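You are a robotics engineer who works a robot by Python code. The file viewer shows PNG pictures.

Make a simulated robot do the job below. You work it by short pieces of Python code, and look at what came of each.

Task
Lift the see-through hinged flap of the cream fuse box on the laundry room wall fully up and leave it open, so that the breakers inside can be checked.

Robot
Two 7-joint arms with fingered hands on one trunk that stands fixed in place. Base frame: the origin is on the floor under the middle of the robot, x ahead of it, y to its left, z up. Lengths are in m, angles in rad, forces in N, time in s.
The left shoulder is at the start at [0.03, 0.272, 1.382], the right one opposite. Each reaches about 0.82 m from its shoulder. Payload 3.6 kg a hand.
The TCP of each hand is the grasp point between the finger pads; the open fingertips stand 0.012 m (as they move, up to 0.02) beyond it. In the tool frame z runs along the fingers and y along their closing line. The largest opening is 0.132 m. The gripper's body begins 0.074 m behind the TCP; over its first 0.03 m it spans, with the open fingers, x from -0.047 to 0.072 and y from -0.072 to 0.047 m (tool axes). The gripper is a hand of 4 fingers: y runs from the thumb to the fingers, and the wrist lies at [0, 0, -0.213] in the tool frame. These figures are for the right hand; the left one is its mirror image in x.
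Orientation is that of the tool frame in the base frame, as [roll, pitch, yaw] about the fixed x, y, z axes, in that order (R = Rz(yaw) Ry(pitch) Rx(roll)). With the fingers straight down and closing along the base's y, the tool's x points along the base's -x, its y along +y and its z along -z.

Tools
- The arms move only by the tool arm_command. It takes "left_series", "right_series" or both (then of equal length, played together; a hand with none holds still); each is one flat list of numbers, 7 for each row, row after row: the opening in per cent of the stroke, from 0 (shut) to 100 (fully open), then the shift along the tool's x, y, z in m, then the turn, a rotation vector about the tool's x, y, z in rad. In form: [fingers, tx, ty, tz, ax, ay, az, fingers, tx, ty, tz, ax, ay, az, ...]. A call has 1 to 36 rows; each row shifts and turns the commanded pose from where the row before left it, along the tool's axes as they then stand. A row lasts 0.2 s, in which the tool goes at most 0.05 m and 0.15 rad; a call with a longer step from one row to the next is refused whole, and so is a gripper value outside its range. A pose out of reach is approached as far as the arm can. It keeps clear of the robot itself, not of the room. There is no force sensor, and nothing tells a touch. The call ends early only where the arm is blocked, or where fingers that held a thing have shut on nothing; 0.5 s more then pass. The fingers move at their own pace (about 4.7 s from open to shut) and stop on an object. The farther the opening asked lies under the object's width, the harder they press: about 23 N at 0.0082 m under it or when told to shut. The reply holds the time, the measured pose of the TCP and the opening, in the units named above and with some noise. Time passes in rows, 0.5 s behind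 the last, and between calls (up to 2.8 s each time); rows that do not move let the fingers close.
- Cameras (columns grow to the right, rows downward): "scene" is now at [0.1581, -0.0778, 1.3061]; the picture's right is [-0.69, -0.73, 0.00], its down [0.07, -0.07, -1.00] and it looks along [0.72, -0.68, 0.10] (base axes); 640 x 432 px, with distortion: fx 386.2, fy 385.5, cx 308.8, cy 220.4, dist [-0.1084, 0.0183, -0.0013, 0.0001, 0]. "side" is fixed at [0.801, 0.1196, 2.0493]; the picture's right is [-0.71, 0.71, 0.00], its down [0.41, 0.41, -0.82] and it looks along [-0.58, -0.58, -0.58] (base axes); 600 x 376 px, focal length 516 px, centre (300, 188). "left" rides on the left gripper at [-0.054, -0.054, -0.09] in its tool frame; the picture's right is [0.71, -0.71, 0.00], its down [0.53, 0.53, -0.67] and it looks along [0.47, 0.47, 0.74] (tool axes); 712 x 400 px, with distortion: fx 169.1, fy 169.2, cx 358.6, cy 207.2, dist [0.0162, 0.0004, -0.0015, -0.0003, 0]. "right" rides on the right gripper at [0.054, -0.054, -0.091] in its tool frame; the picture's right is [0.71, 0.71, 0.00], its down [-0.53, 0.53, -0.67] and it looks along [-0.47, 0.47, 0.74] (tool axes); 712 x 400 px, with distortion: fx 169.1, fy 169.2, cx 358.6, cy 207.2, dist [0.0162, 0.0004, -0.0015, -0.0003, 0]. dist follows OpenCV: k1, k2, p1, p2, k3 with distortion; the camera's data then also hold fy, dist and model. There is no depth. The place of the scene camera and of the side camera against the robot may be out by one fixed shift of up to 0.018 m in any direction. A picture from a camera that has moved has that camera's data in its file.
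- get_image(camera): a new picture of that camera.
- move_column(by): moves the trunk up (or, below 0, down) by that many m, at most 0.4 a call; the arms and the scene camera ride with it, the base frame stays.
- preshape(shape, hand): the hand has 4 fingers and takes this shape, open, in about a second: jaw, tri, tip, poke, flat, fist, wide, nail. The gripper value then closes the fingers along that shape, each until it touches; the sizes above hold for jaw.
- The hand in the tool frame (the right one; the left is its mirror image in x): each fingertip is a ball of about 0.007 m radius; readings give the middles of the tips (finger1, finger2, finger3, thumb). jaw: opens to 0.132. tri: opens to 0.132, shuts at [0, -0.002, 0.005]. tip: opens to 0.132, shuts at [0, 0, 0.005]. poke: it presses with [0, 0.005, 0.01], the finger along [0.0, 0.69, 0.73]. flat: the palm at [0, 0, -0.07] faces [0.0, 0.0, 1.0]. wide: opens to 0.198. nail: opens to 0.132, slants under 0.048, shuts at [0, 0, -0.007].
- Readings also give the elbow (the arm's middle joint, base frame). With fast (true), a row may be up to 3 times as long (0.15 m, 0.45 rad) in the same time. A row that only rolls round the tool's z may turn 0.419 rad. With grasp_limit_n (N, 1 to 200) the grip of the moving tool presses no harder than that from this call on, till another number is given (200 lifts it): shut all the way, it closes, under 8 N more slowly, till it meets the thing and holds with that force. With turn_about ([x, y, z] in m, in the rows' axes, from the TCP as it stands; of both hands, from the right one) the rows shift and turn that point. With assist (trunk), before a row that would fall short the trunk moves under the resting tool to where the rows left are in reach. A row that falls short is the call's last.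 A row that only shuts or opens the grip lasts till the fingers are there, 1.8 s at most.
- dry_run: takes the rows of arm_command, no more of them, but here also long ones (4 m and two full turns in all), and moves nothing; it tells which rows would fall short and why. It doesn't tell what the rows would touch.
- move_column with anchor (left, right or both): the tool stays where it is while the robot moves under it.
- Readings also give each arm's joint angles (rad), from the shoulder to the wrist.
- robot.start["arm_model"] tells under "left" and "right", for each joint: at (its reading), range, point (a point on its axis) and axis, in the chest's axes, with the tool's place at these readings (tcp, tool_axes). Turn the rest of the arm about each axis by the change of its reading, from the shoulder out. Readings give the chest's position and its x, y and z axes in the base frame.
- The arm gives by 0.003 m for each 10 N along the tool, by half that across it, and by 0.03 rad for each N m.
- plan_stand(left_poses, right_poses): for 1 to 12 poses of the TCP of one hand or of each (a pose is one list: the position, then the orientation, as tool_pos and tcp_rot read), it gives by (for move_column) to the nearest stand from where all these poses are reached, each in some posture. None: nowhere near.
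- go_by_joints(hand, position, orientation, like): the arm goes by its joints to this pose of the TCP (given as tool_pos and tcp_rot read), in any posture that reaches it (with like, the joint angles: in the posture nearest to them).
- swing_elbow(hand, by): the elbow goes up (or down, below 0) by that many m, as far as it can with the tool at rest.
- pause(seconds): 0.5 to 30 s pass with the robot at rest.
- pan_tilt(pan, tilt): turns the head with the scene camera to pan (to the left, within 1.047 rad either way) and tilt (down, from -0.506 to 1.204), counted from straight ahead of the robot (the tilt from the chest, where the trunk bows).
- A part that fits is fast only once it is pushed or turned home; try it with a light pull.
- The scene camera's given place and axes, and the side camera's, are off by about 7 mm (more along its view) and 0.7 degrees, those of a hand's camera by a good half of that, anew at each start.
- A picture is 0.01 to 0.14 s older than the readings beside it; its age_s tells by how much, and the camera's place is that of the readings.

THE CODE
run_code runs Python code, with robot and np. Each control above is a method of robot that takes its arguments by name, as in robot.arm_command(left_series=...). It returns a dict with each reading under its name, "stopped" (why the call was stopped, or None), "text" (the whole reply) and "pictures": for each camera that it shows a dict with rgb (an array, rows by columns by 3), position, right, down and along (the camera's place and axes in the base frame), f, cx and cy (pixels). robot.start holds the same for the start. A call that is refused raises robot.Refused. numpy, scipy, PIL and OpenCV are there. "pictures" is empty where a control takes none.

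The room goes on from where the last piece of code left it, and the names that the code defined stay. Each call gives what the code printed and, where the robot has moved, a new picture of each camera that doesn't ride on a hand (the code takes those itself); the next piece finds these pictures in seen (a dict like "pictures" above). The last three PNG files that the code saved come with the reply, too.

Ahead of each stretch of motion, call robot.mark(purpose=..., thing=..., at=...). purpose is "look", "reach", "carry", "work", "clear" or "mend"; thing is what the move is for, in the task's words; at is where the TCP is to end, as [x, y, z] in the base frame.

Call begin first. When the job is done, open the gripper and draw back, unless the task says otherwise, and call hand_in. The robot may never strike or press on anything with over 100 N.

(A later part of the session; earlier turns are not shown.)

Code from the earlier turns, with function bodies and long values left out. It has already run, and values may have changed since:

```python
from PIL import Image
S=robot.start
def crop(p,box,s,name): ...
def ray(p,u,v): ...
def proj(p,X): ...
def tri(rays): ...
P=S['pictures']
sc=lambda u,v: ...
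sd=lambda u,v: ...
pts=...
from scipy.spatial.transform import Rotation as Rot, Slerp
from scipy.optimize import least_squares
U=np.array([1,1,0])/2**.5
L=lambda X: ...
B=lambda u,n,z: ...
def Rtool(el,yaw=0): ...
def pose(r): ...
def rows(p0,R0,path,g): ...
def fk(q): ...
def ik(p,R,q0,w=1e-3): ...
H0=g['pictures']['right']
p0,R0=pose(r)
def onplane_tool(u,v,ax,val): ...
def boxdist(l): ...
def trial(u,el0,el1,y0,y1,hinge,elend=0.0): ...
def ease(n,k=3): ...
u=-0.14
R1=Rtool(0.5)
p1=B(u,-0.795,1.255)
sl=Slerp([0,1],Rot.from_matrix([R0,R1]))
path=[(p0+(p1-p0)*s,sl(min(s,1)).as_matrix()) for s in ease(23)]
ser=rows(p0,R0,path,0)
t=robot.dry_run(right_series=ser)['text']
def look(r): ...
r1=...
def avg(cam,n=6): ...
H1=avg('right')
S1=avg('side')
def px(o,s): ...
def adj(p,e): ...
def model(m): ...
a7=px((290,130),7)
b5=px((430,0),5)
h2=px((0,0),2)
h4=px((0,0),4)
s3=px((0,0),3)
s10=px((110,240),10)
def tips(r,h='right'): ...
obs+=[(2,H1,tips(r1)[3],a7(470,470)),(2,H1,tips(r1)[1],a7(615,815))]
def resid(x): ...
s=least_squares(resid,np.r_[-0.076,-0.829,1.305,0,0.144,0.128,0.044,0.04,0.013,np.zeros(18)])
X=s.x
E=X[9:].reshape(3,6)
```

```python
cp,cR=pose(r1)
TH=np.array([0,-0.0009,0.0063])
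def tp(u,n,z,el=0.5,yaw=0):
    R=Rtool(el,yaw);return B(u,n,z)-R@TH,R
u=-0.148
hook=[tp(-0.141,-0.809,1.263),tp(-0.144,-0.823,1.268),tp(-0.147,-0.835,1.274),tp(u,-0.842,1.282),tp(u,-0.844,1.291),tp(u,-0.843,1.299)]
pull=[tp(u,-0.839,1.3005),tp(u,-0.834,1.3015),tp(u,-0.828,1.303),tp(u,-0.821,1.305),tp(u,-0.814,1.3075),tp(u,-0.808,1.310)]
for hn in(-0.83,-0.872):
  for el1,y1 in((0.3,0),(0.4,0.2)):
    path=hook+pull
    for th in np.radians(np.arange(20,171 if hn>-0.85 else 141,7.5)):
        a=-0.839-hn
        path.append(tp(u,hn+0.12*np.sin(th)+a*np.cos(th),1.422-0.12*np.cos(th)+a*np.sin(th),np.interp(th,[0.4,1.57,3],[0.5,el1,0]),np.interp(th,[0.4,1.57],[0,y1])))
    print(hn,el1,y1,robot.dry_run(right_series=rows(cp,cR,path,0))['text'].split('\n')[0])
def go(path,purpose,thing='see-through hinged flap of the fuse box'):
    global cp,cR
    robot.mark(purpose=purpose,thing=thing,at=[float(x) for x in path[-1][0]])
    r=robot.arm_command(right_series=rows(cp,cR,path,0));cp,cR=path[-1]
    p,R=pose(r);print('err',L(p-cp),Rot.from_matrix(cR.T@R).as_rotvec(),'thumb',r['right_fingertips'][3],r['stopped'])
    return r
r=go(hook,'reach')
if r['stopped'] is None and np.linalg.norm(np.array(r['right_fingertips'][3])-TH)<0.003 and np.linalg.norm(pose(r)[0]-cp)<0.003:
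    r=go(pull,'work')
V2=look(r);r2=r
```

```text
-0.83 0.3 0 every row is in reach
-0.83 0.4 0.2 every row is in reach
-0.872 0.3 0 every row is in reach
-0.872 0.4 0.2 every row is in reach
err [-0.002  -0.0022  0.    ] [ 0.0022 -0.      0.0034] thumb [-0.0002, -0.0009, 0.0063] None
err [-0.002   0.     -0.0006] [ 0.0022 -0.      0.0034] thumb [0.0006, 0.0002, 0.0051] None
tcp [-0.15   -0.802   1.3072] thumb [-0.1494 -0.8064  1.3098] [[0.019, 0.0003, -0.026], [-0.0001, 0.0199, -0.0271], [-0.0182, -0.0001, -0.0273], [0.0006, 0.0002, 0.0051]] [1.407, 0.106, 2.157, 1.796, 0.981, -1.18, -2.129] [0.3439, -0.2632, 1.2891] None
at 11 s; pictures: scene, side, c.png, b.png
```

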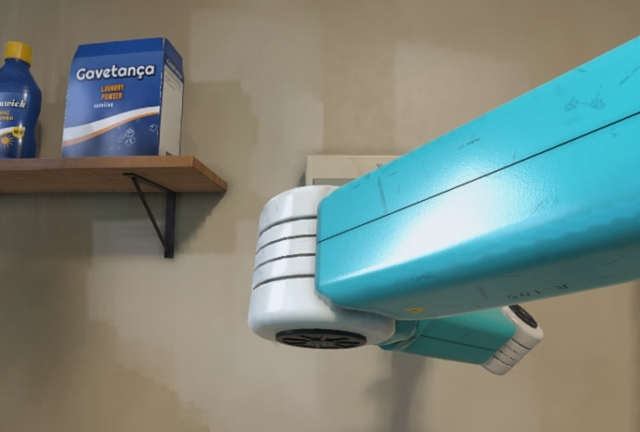

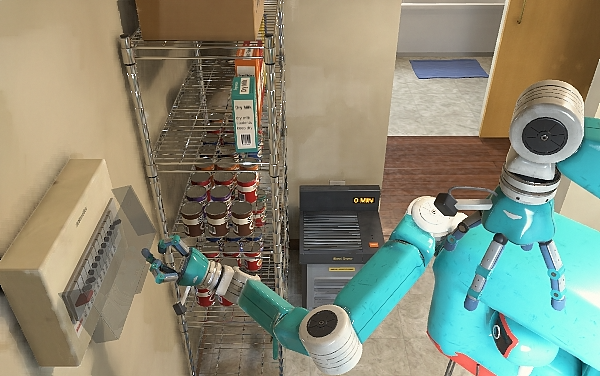

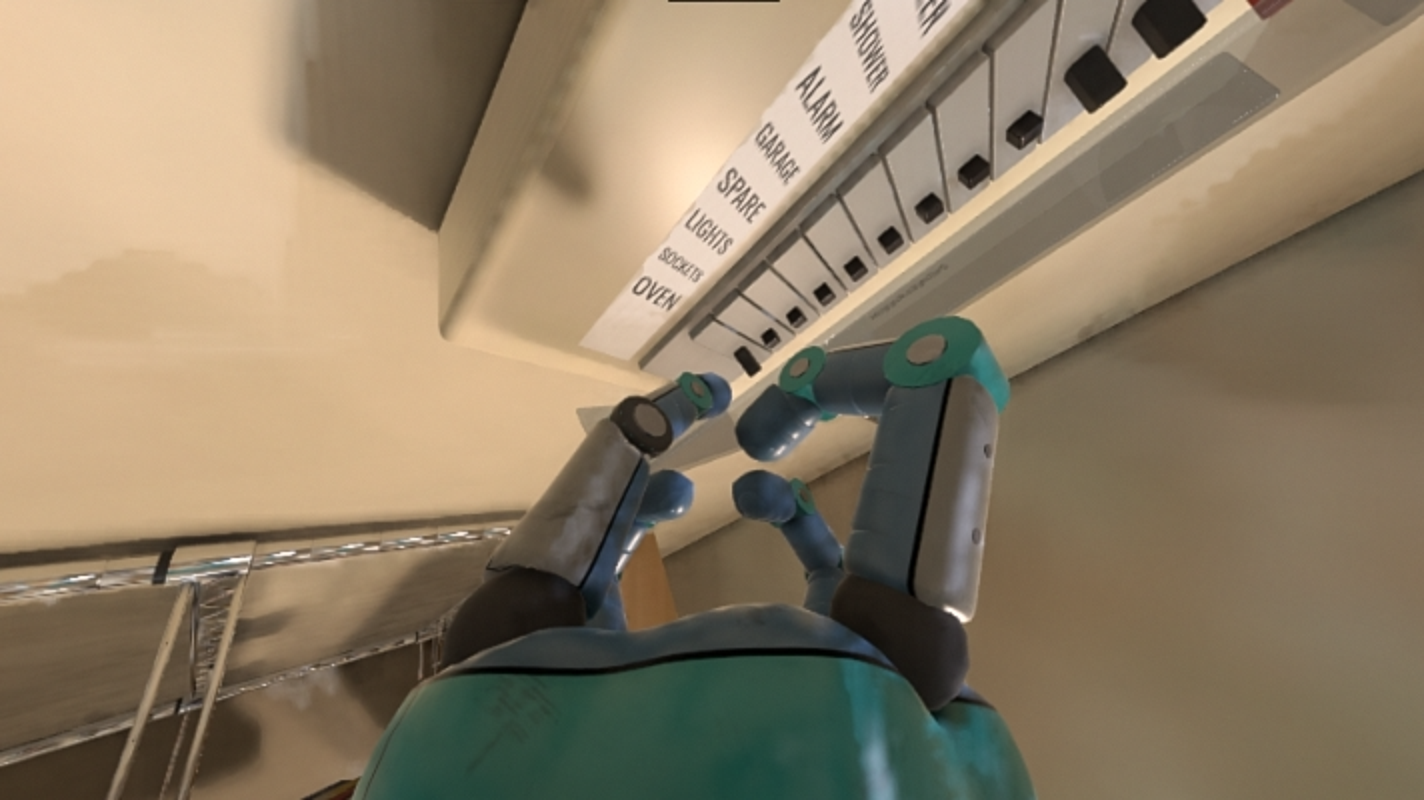

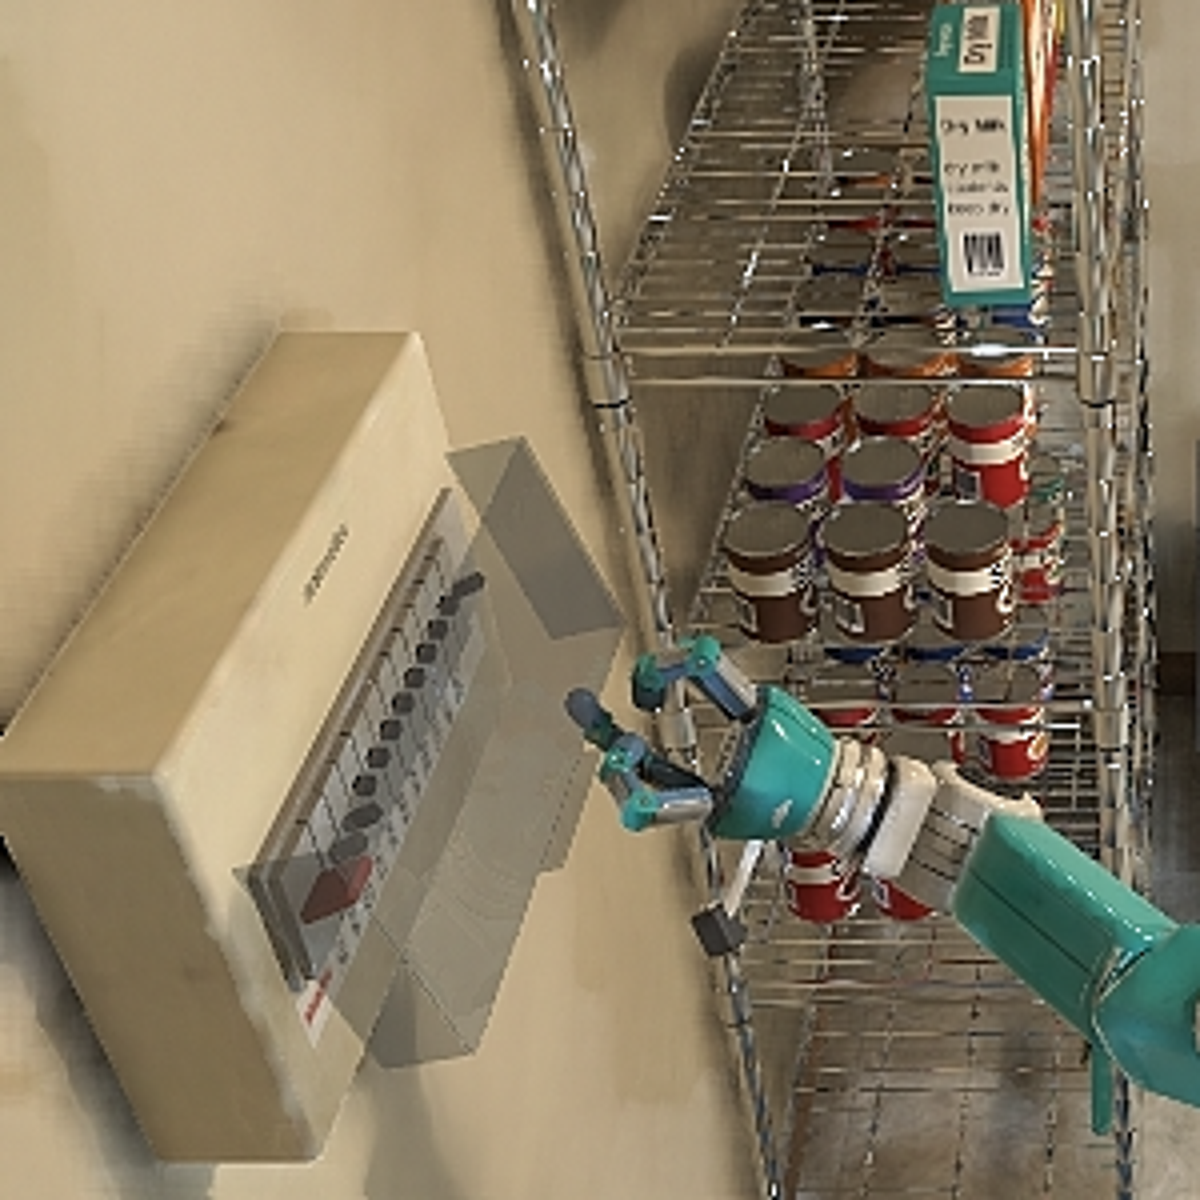

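```python
M0=model(X[:9]);s4=px((0,76),4)
def flap(th,hn,hz):
    O=B(0,hn,hz);R=Rot.from_rotvec(U*th).as_matrix()
    return {k:O+R@(v-O) for k,v in M0.items()}
SD=adj(P['side'],E[1])
o2=[(SD,k,s4(*v)) for k,v in dict(bTR=(447,455),fTR=(523,436),fBR=(624,626),bTL=(232,870),fBL=(476,1051),bBL=(384,1069),tabL=(566,866)).items()]
o2+=[(adj(V2['right'],E[2]),'tabL',h2(1280,94)),(adj(V2['right'],E[2]),'bBR',h2(577,409))]
s=least_squares(lambda x:np.concatenate([(proj(p,flap(*x)[k])[0]-uv)/(1 if p is SD else 3) for p,k,uv in o2]),[0.28,-0.872,1.422]);print(s.x,np.degrees(s.x[0]),s.fun.round(1))
th2,hn,hz=s.x
def inflap(Xw,th):
    O=B(0,hn,hz);return L(Rot.from_rotvec(-U*th).as_matrix()@(Xw-O))
print('thumb in flap',inflap(tips(r2)[3],th2),'edge',inflap(M0['fBR'],0))
```

```text
[ 0.251  -0.868   1.4224] 14.381770162713085 [-0.2  0.1  0.6  0.5  0.8 -0.3  0.3  0.2  0.3  0.7  0.1  0.4 -1.   0.6
 -0.6  0.7 -0.3 -0. ]
thumb in flap [-0.1494  0.0317 -0.1244] edge [-0.213   0.0395 -0.1286]
at 11 s; pictures: none, as the robot has not moved
```

```python
hn,hz=-0.869,1.4224
def arc(deg,a=0.031,rad=None,el=None):
    th=np.radians(deg)
    if rad is None: rad=np.interp(deg,[14,45],[0.124,0.117])
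    if el is None: el=np.interp(deg,[20,90,150],[0.5,0.35,0.0])
    return tp(u,hn+rad*np.sin(th)+a*np.cos(th),hz-rad*np.cos(th)+a*np.sin(th),el)
path=[arc(14.4+(84-14.4)*s) for s in ease(15)]
t=robot.dry_run(right_series=rows(cp,cR,path+[arc(d) for d in range(90,141,5)],0))['text'];print(t)
if t.startswith('every'):
    r=go(path,'work');V3=look(r);r3=r
```

```text
every row is in reach
right fingertips at the last pose, as now bent (base frame): [[0.463, -0.647, 1.53], [0.449, -0.659, 1.55], [0.436, -0.674, 1.53], [0.472, -0.683, 1.532]]
err [-0.0004 -0.0015  0.0008] [ 0.0021  0.0038 -0.0028] thumb [-0.0004, 0.0025, 0.0048] None
tcp [-0.1484 -0.7447  1.4404] thumb [-0.1488 -0.7483  1.4444] [[0.019, 0.0003, -0.026], [-0.0001, 0.0199, -0.0271], [-0.0182, -0.0001, -0.0273], [-0.0004, 0.0025, 0.0048]] [1.751, 0.042, 1.974, 2.211, 0.407, -1.199, -1.85] [0.3468, -0.212, 1.3968] None
at 14 s; pictures: scene, side, c.png, b.png
```

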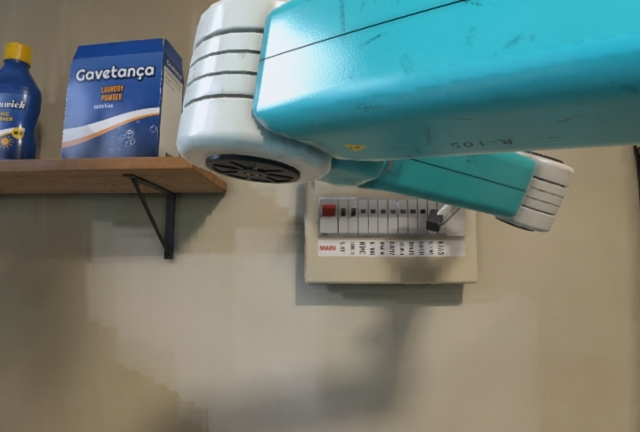

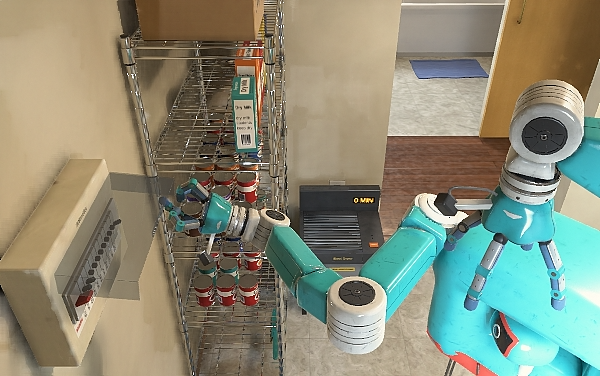

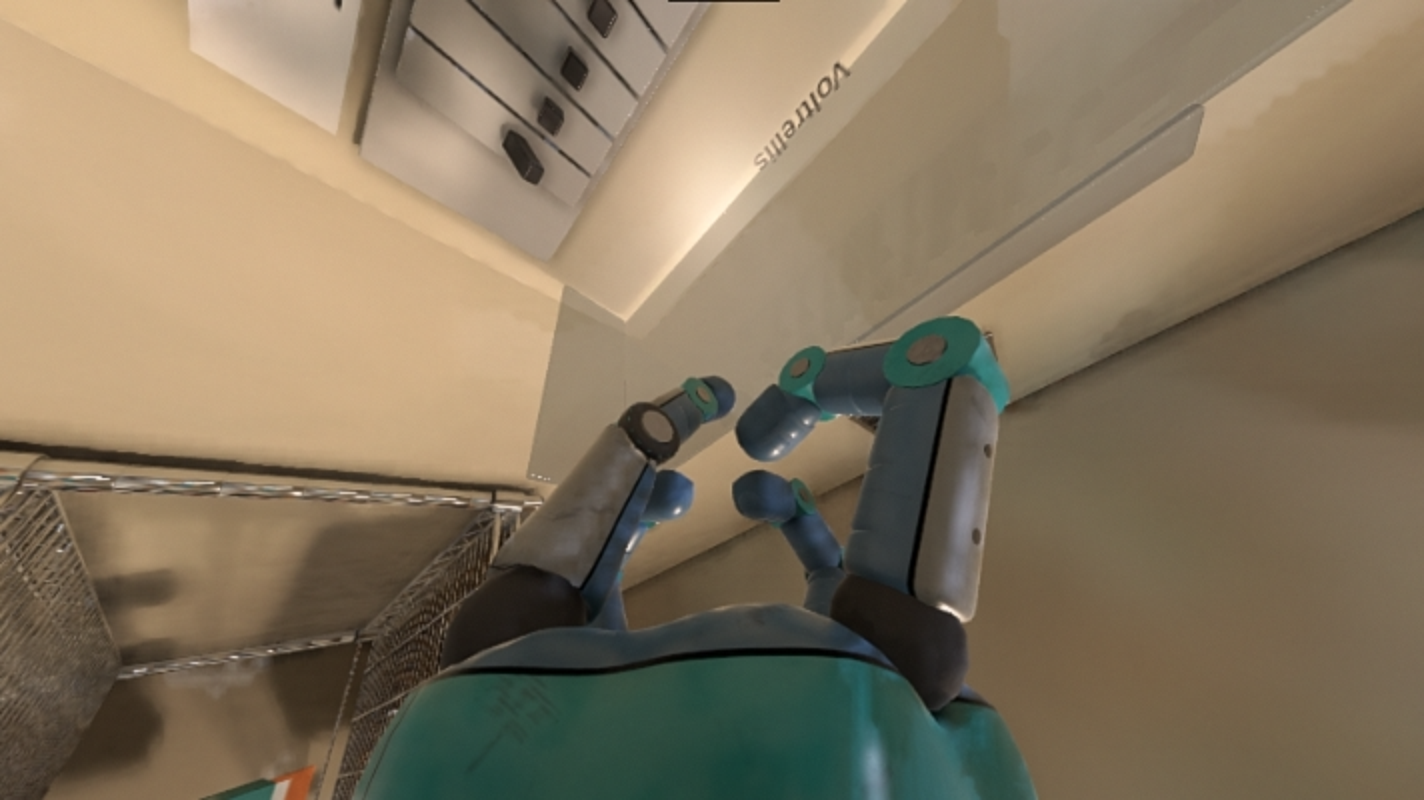

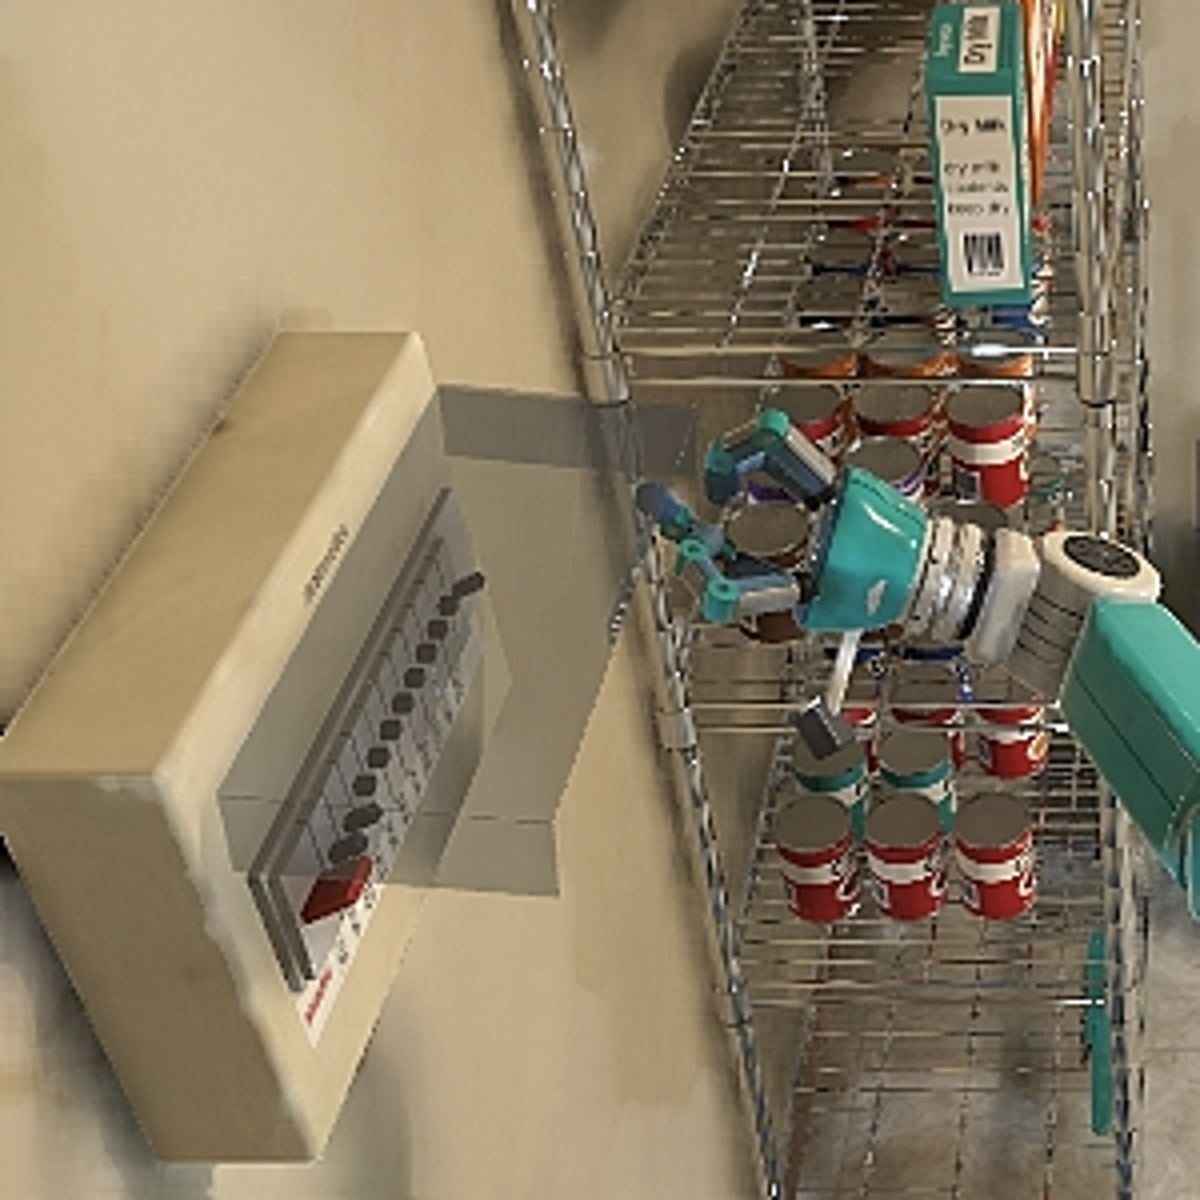

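```python
o3=[(SD,k,s4(*v)) for k,v in dict(fTR=(441,384),fBR=(696,407),bTL=(232,870),fTL=(218,797),fBL=(554,822),bBL=(560,897)).items()]
o3+=[(adj(V3['right'],E[2]),'tabL',h2(1194,155)),(adj(V3['right'],E[2]),'bBR',h2(528,476)),(adj(V3['right'],E[2]),'bTR',h2(563,286))]
s=least_squares(lambda x:np.concatenate([(proj(p,flap(*x)[k])[0]-uv)/(1 if p is SD else 3) for p,k,uv in o3]),[1.4,-0.872,1.422]);print(s.x,np.degrees(s.x[0]),s.fun.round(1))
th3,HN,HZ=s.x
def inflap(Xw,th):
    O=B(0,HN,HZ);return L(Rot.from_rotvec(-U*th).as_matrix()@(Xw-O))
print('thumb in flap',inflap(tips(r3)[3],th3),'cmd',inflap(cp+cR@TH,th3),'edge',inflap(M0['fBR'],0))
```

```text
[ 1.4492 -0.8713  1.4221] 83.03273426387551 [-0.2  0.2  0.6  0.7  0.7  0.2 -0.  -1.3 -0.2 -0.5 -0.1  0.  -0.9 -0.
 -0.9  0.6 -0.2 -0. ]
thumb in flap [-0.1488  0.0371 -0.1194] cmd [-0.148   0.0336 -0.1187] edge [-0.213   0.0427 -0.1283]
at 14 s; pictures: none, as the robot has not moved
```

```python
from scipy.ndimage import map_coordinates
def angle(pic,lo_=60,hi_=170):
    g=np.log(pic['rgb'].astype(float).mean(2)+5);best=[]
    degs=np.arange(lo_,hi_,0.2)
    for d in degs:
        F=flap(np.radians(d),HN,HZ);c=proj(SD,np.mean([F[k] for k in('bTL','fBL','fTR')],0))[0];sc_=0
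        for a,b,t0,t1 in(('bTL','bBL',0.65,0.98),('bBL','fBL',0.05,0.95),('fTR','fBR',0.1,0.45)):
            A,Bq=proj(SD,np.array([F[a],F[b]]));n=np.array([-(Bq-A)[1],(Bq-A)[0]]);n/=np.linalg.norm(n)
            if n@(A-c)<0:n=-n
            Q=A+np.linspace(t0,t1,25)[:,None]*(Bq-A)
            f=lambda Q:map_coordinates(g,[Q[:,1],Q[:,0]],order=1)
            sc_+=np.median(f(Q+0.7*n)-f(Q-0.7*n))
        best.append(sc_)
    return round(float(degs[np.argmax(best)]),1),round(max(best),2)
print(angle(V3['side']))
hn,hz=HN,HZ
arc2=lambda d:arc(d,a=0.0336,rad=0.118)
cur=83.0;lag0=cur-angle(V3['side'])[0]
if abs(lag0)<1.5:
  while cur<118:
    r=go([arc2(cur+3),arc2(cur+6)],'work');cur+=6
    a_=angle(robot.get_image(camera='side')['pictures']['side']);print(cur,a_)
    if r['stopped'] or abs(cur-a_[0]-lag0)>1.5 or np.linalg.norm(pose(r)[0]-cp)>0.004: break
  V4=look(r);r4=r
```

```text
(83.0, np.float64(0.98))
err [-0.0014 -0.0009  0.0011] [ 0.0003  0.0086 -0.0043] thumb [0.0002, 0.0, 0.0047] None
89.0 (88.6, np.float64(1.03))
err [-0.0025 -0.0011  0.001 ] [-0.004   0.0028 -0.0033] thumb [0.0002, 0.0, 0.0047] None
95.0 (94.4, np.float64(0.92))
err [ 0.0003 -0.0018 -0.0007] [-0.004   0.0036 -0.0031] thumb [0.0002, 0.0, 0.0047] None
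101.0 (99.6, np.float64(0.87))
err [-0.0011  0.0034 -0.0055] [ 0.01    0.0008 -0.0091] thumb [0.0009, -0.003, 0.0072] None
107.0 (100.0, np.float64(0.87))
tcp [-0.1491 -0.7585  1.4825] thumb [-0.1483 -0.7662  1.4813] [[0.019, 0.0003, -0.026], [-0.0001, 0.0199, -0.0271], [-0.0182, -0.0001, -0.0273], [0.0009, -0.003, 0.0072]] [1.908, 0.094, 1.89, 2.159, 0.082, -1.108, -1.812] [0.3353, -0.2124, 1.4525] None
at 17 s; pictures: scene, side, c.png, b.png
```

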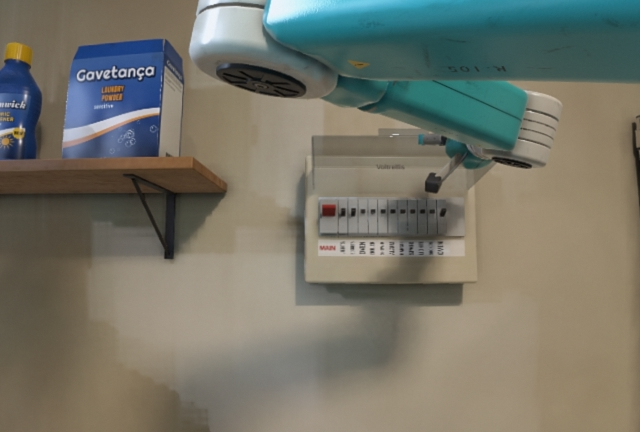

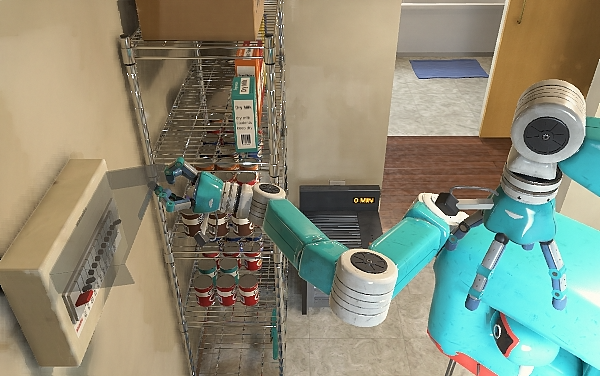

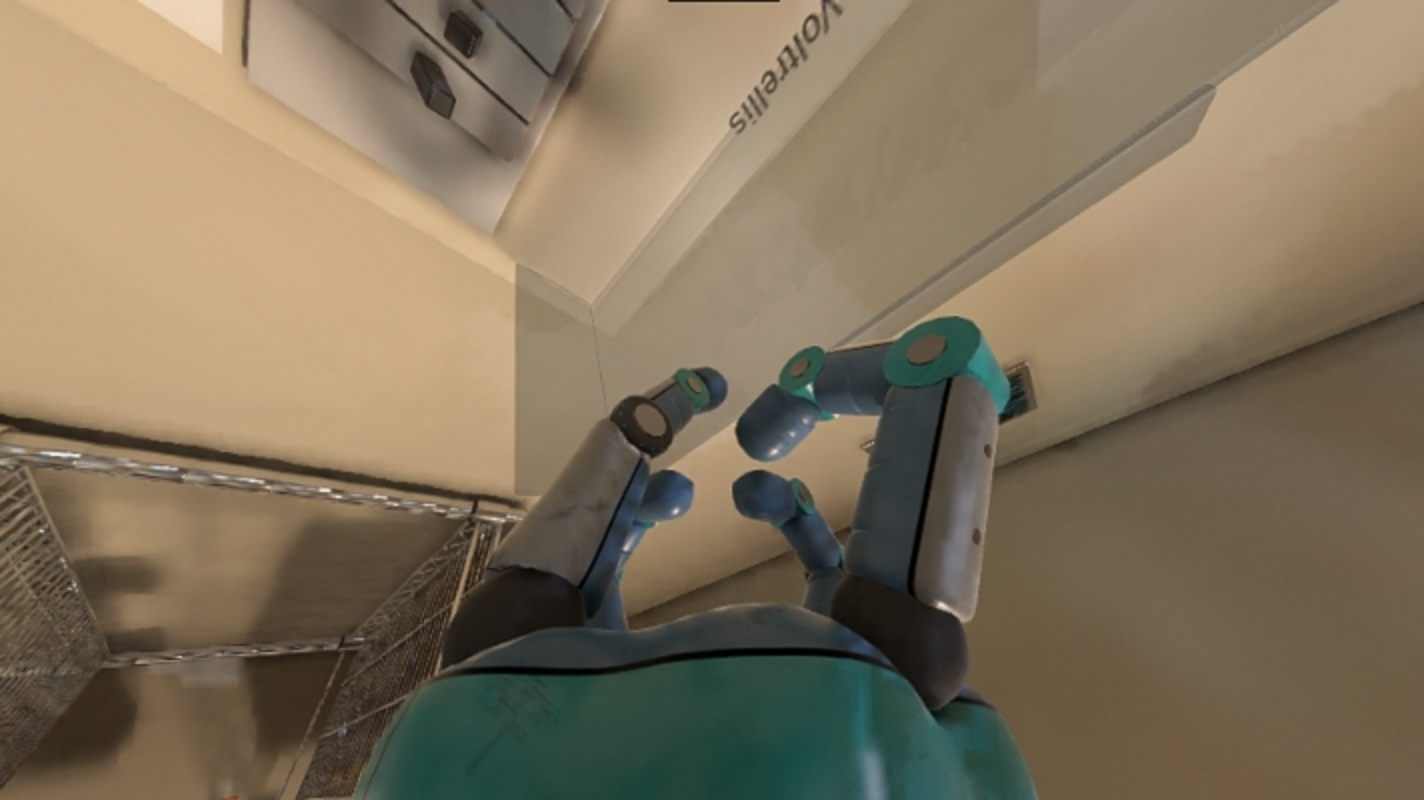

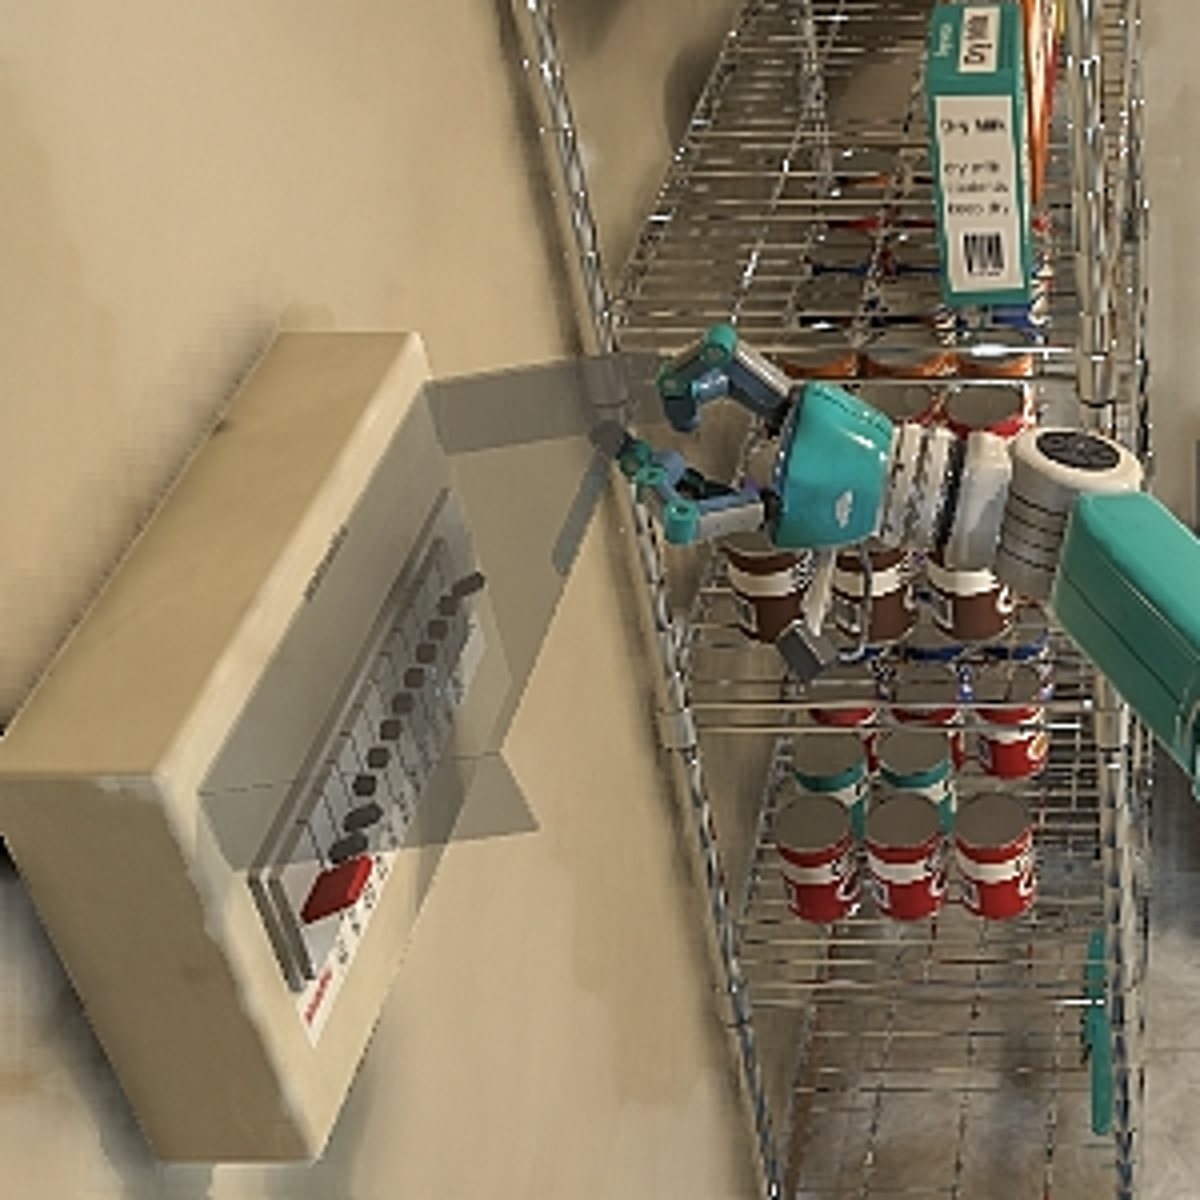

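```python
elr=np.interp(107,[20,90,150],[0.5,0.35,0.0])
r=go([arc(d,a=0.0336,rad=0.118,el=elr) for d in(104,100,96,93)],'clear')
a_=angle(robot.get_image(camera='side')['pictures']['side']);print(a_)
pe=cp+B(-0.09,0.075,-0.04)
path=[(cp+(pe-cp)*s+B(0.09,0,0)*(s-s**2.5),cR) for s in ease(9)]
for p,_ in path: print(L(p))
print(robot.dry_run(right_series=rows(cp,cR,path,0))['text'])
V5=look(r)
```

```text
err [-0.0025 -0.0007 -0.0016] [-0.002   0.0016 -0.0078] thumb [0.0005, 0.0015, 0.005] None
(100.2, np.float64(0.89))
[-0.148  -0.7453  1.4592]
[-0.1487 -0.7381  1.4554]
[-0.1519 -0.7274  1.4497]
[-0.1588 -0.7167  1.4439]
[-0.1702 -0.706   1.4382]
[-0.1868 -0.6953  1.4325]
[-0.2092 -0.6846  1.4268]
[-0.2277 -0.6774  1.423 ]
[-0.238  -0.6739  1.4211]
every row is in reach
right fingertips at the last pose, as now bent (base frame): [[0.303, -0.614, 1.413], [0.286, -0.624, 1.433], [0.276, -0.641, 1.413], [0.311, -0.649, 1.422]]
tcp [-0.1505 -0.7495  1.4595] thumb [-0.15   -0.754   1.4622] [[0.019, 0.0003, -0.026], [-0.0001, 0.0199, -0.0271], [-0.0182, -0.0001, -0.0273], [0.0005, 0.0015, 0.005]] [1.868, 0.072, 1.922, 2.208, 0.155, -1.152, -1.817] [0.3393, -0.2075, 1.4327] None
at 19 s; pictures: scene, side, c.png, b.png
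```

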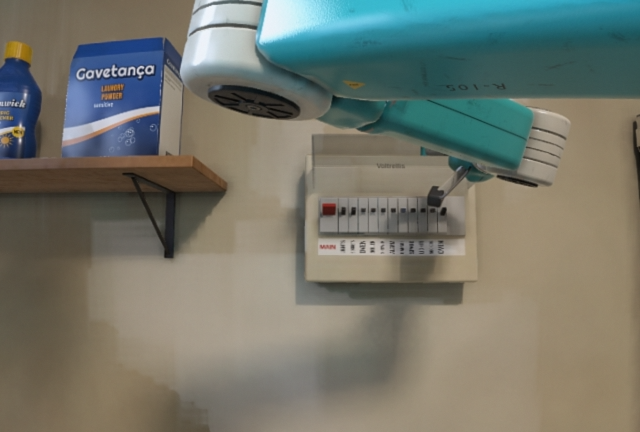

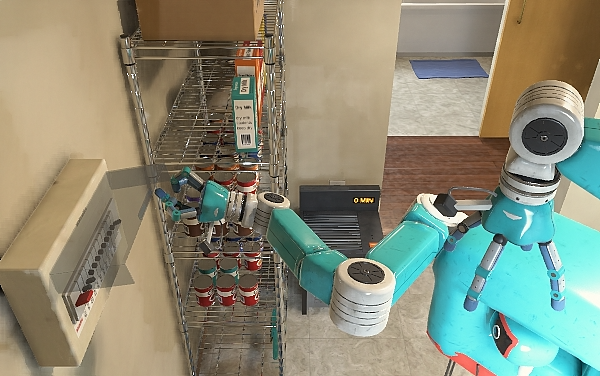

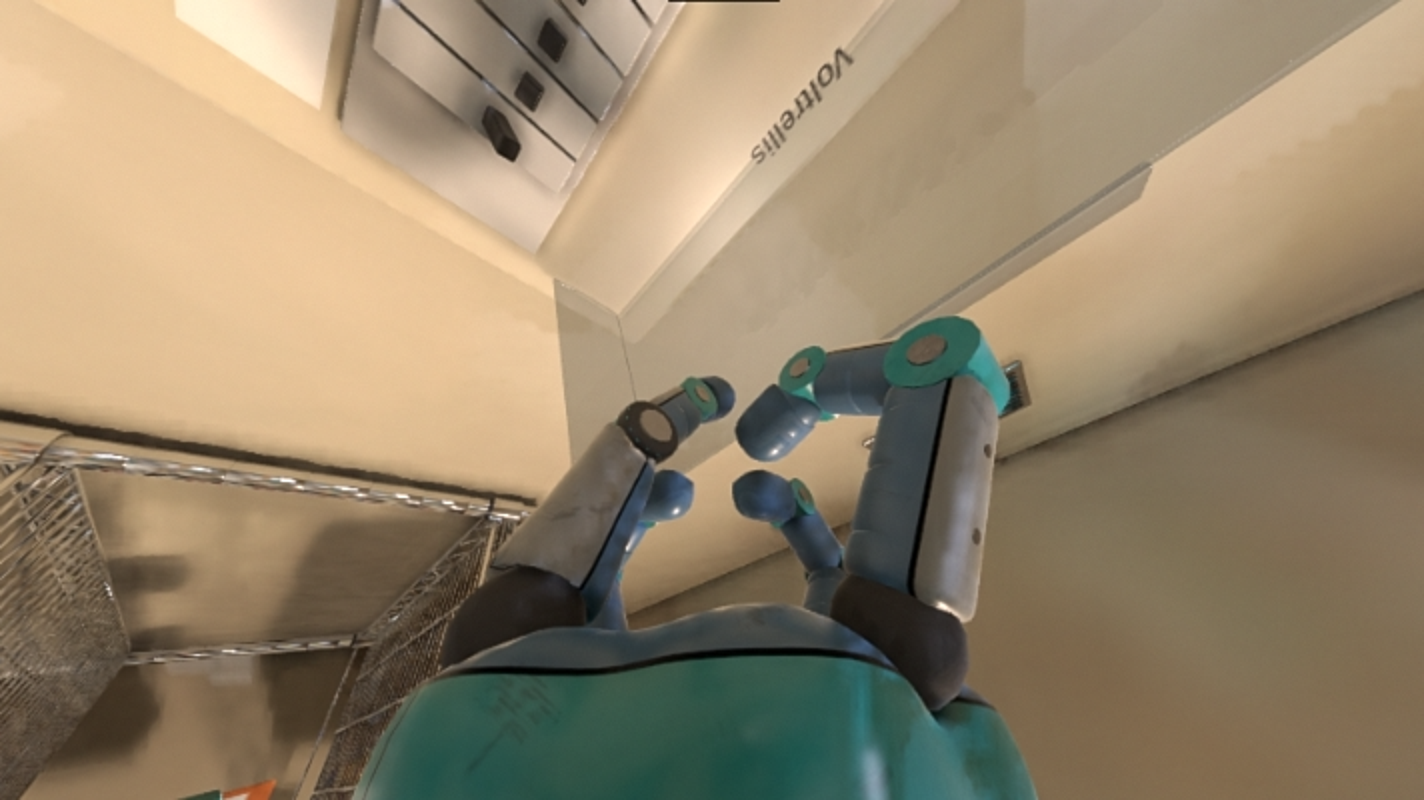

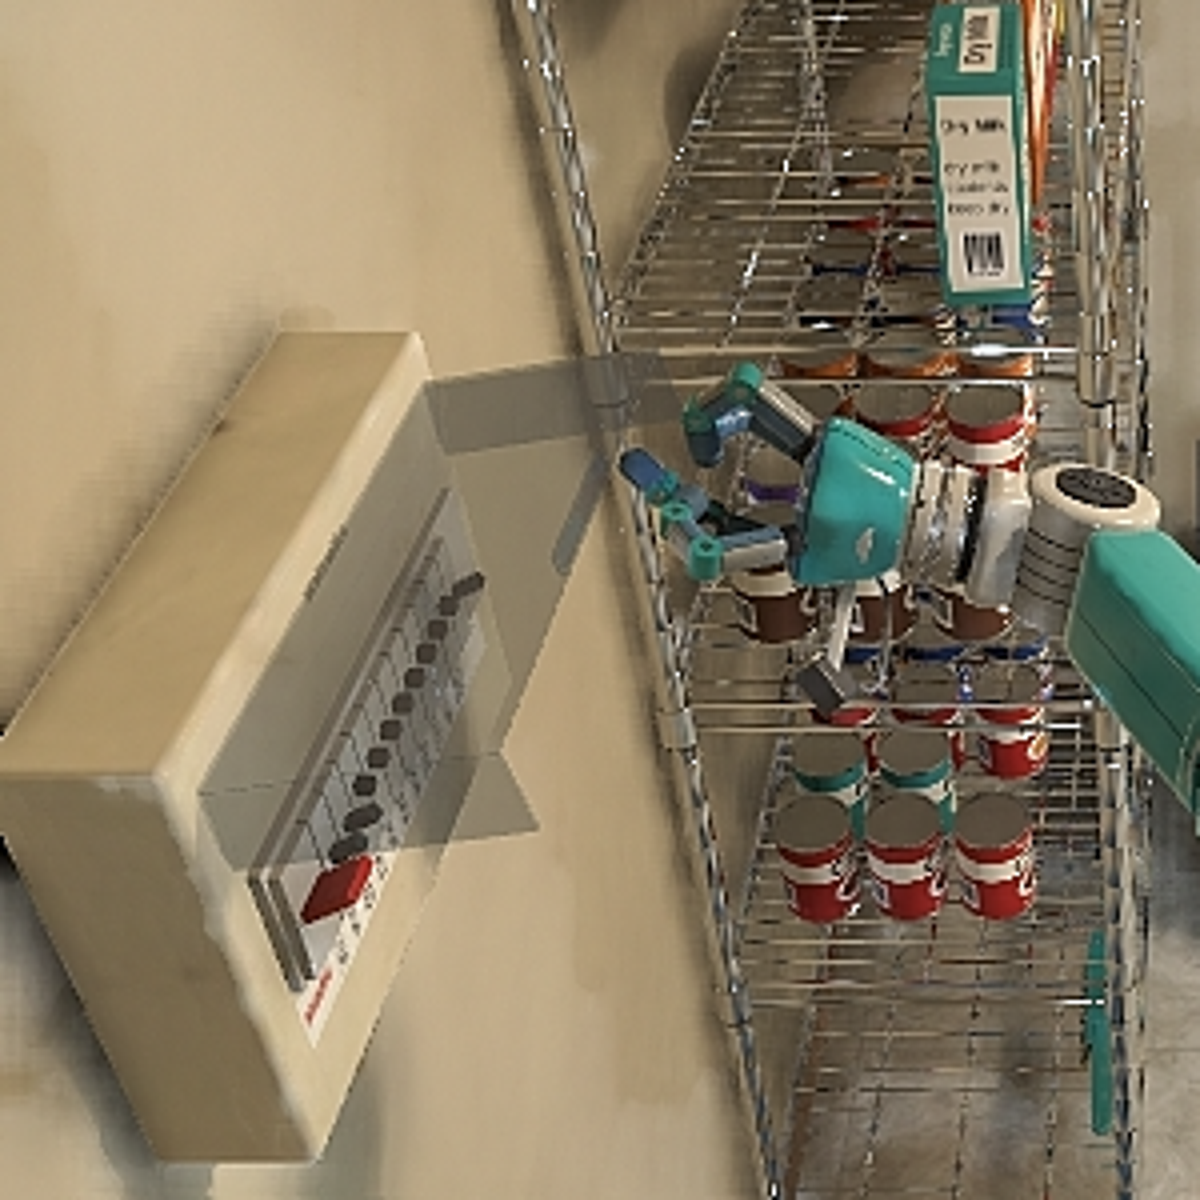

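```python
done=False
for du,dn,dz in((-0.12,0.11,-0.08),(-0.12,0.09,-0.09),(-0.09,0.075,-0.04)):
    path=[(cp+B(du*s**1.8,dn*s,dz*s),cR) for s in ease(9)]
    t=robot.dry_run(right_series=rows(cp,cR,path,100))['text'];print(t)
    if t.startswith('every'):
        robot.mark(purpose='clear',thing='see-through hinged flap of the fuse box',at=[float(x) for x in path[-1][0]])
        r=robot.arm_command(right_series=rows(cp,cR,path,100));cp,cR=path[-1];print(r['text']);break
V6=look(r);print(angle(V6['side']))
a=np.vstack([P['scene']['rgb'][120:300,290:500],V6['scene']['rgb'][120:300,290:500]])
Image.fromarray(a).resize((840,1440),Image.BICUBIC).save('a.png')
```

```text
every row is in reach
right fingertips at the last pose, as now bent (base frame): [[0.257, -0.611, 1.373], [0.24, -0.62, 1.393], [0.23, -0.637, 1.373], [0.265, -0.646, 1.382]]
clock: 21.0
left_tool_pos: [0.2898, -0.0345, 1.5734]
left_tcp_rot: [-3.14, -0.002, -3.14]
left_opening: 0.1317
left_shape: jaw
left_fingertips: [[-0.0737, 0.0003, 0.0056], [-0.0003, 0.0737, 0.0054], [0.0728, 0.0, 0.0044], [-0.0006, -0.0728, 0.0049]]
left_joint angles: [2.616, 0.405, -1.494, 0.862, -0.578, 2.009, -0.353]
left_elbow: [0.187, 0.196, 1.6426]
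right_tool_pos: [0.2617, -0.6433, 1.38]
right_tcp_rot: [1.32, 0.008, 0.785]
right_opening: 0.0001
right_shape: poke
right_fingertips: [[0.019, 0.0003, -0.026], [-0.0001, 0.0199, -0.0271], [-0.0182, -0.0001, -0.0273], [0.0003, 0.0002, 0.0048]]
right_joint angles: [2.285, 0.881, 2.234, 2.51, -0.155, -1.972, -2.604]
right_elbow: [0.236, -0.4103, 1.5768]
right joints allow a turn about the tool's z of: [6.109, -0.524]
trunk travel left (down, up): [-0.622, 0.054]
chest position: [0.0021, -0.0002, 1.3459]
chest axes: [[1.0, 0.0, -0.0021], [0.0, 1.0, -0.0001], [0.0021, 0.0001, 1.0]]
head pan, tilt: [-0.757, -0.098]
tcp [-0.2698 -0.6399  1.38  ] thumb [-0.2695 -0.6445  1.3814] [[0.019, 0.0003, -0.026], [-0.0001, 0.0199, -0.0271], [-0.0182, -0.0001, -0.0273], [0.0003, 0.0002, 0.0048]] [2.285, 0.881, 2.234, 2.51, -0.155, -1.972, -2.604] [0.236, -0.4103, 1.5768] None
(100.0, np.float64(0.88))
at 21 s; pictures: scene, side, c.png, b.png, a.png
```

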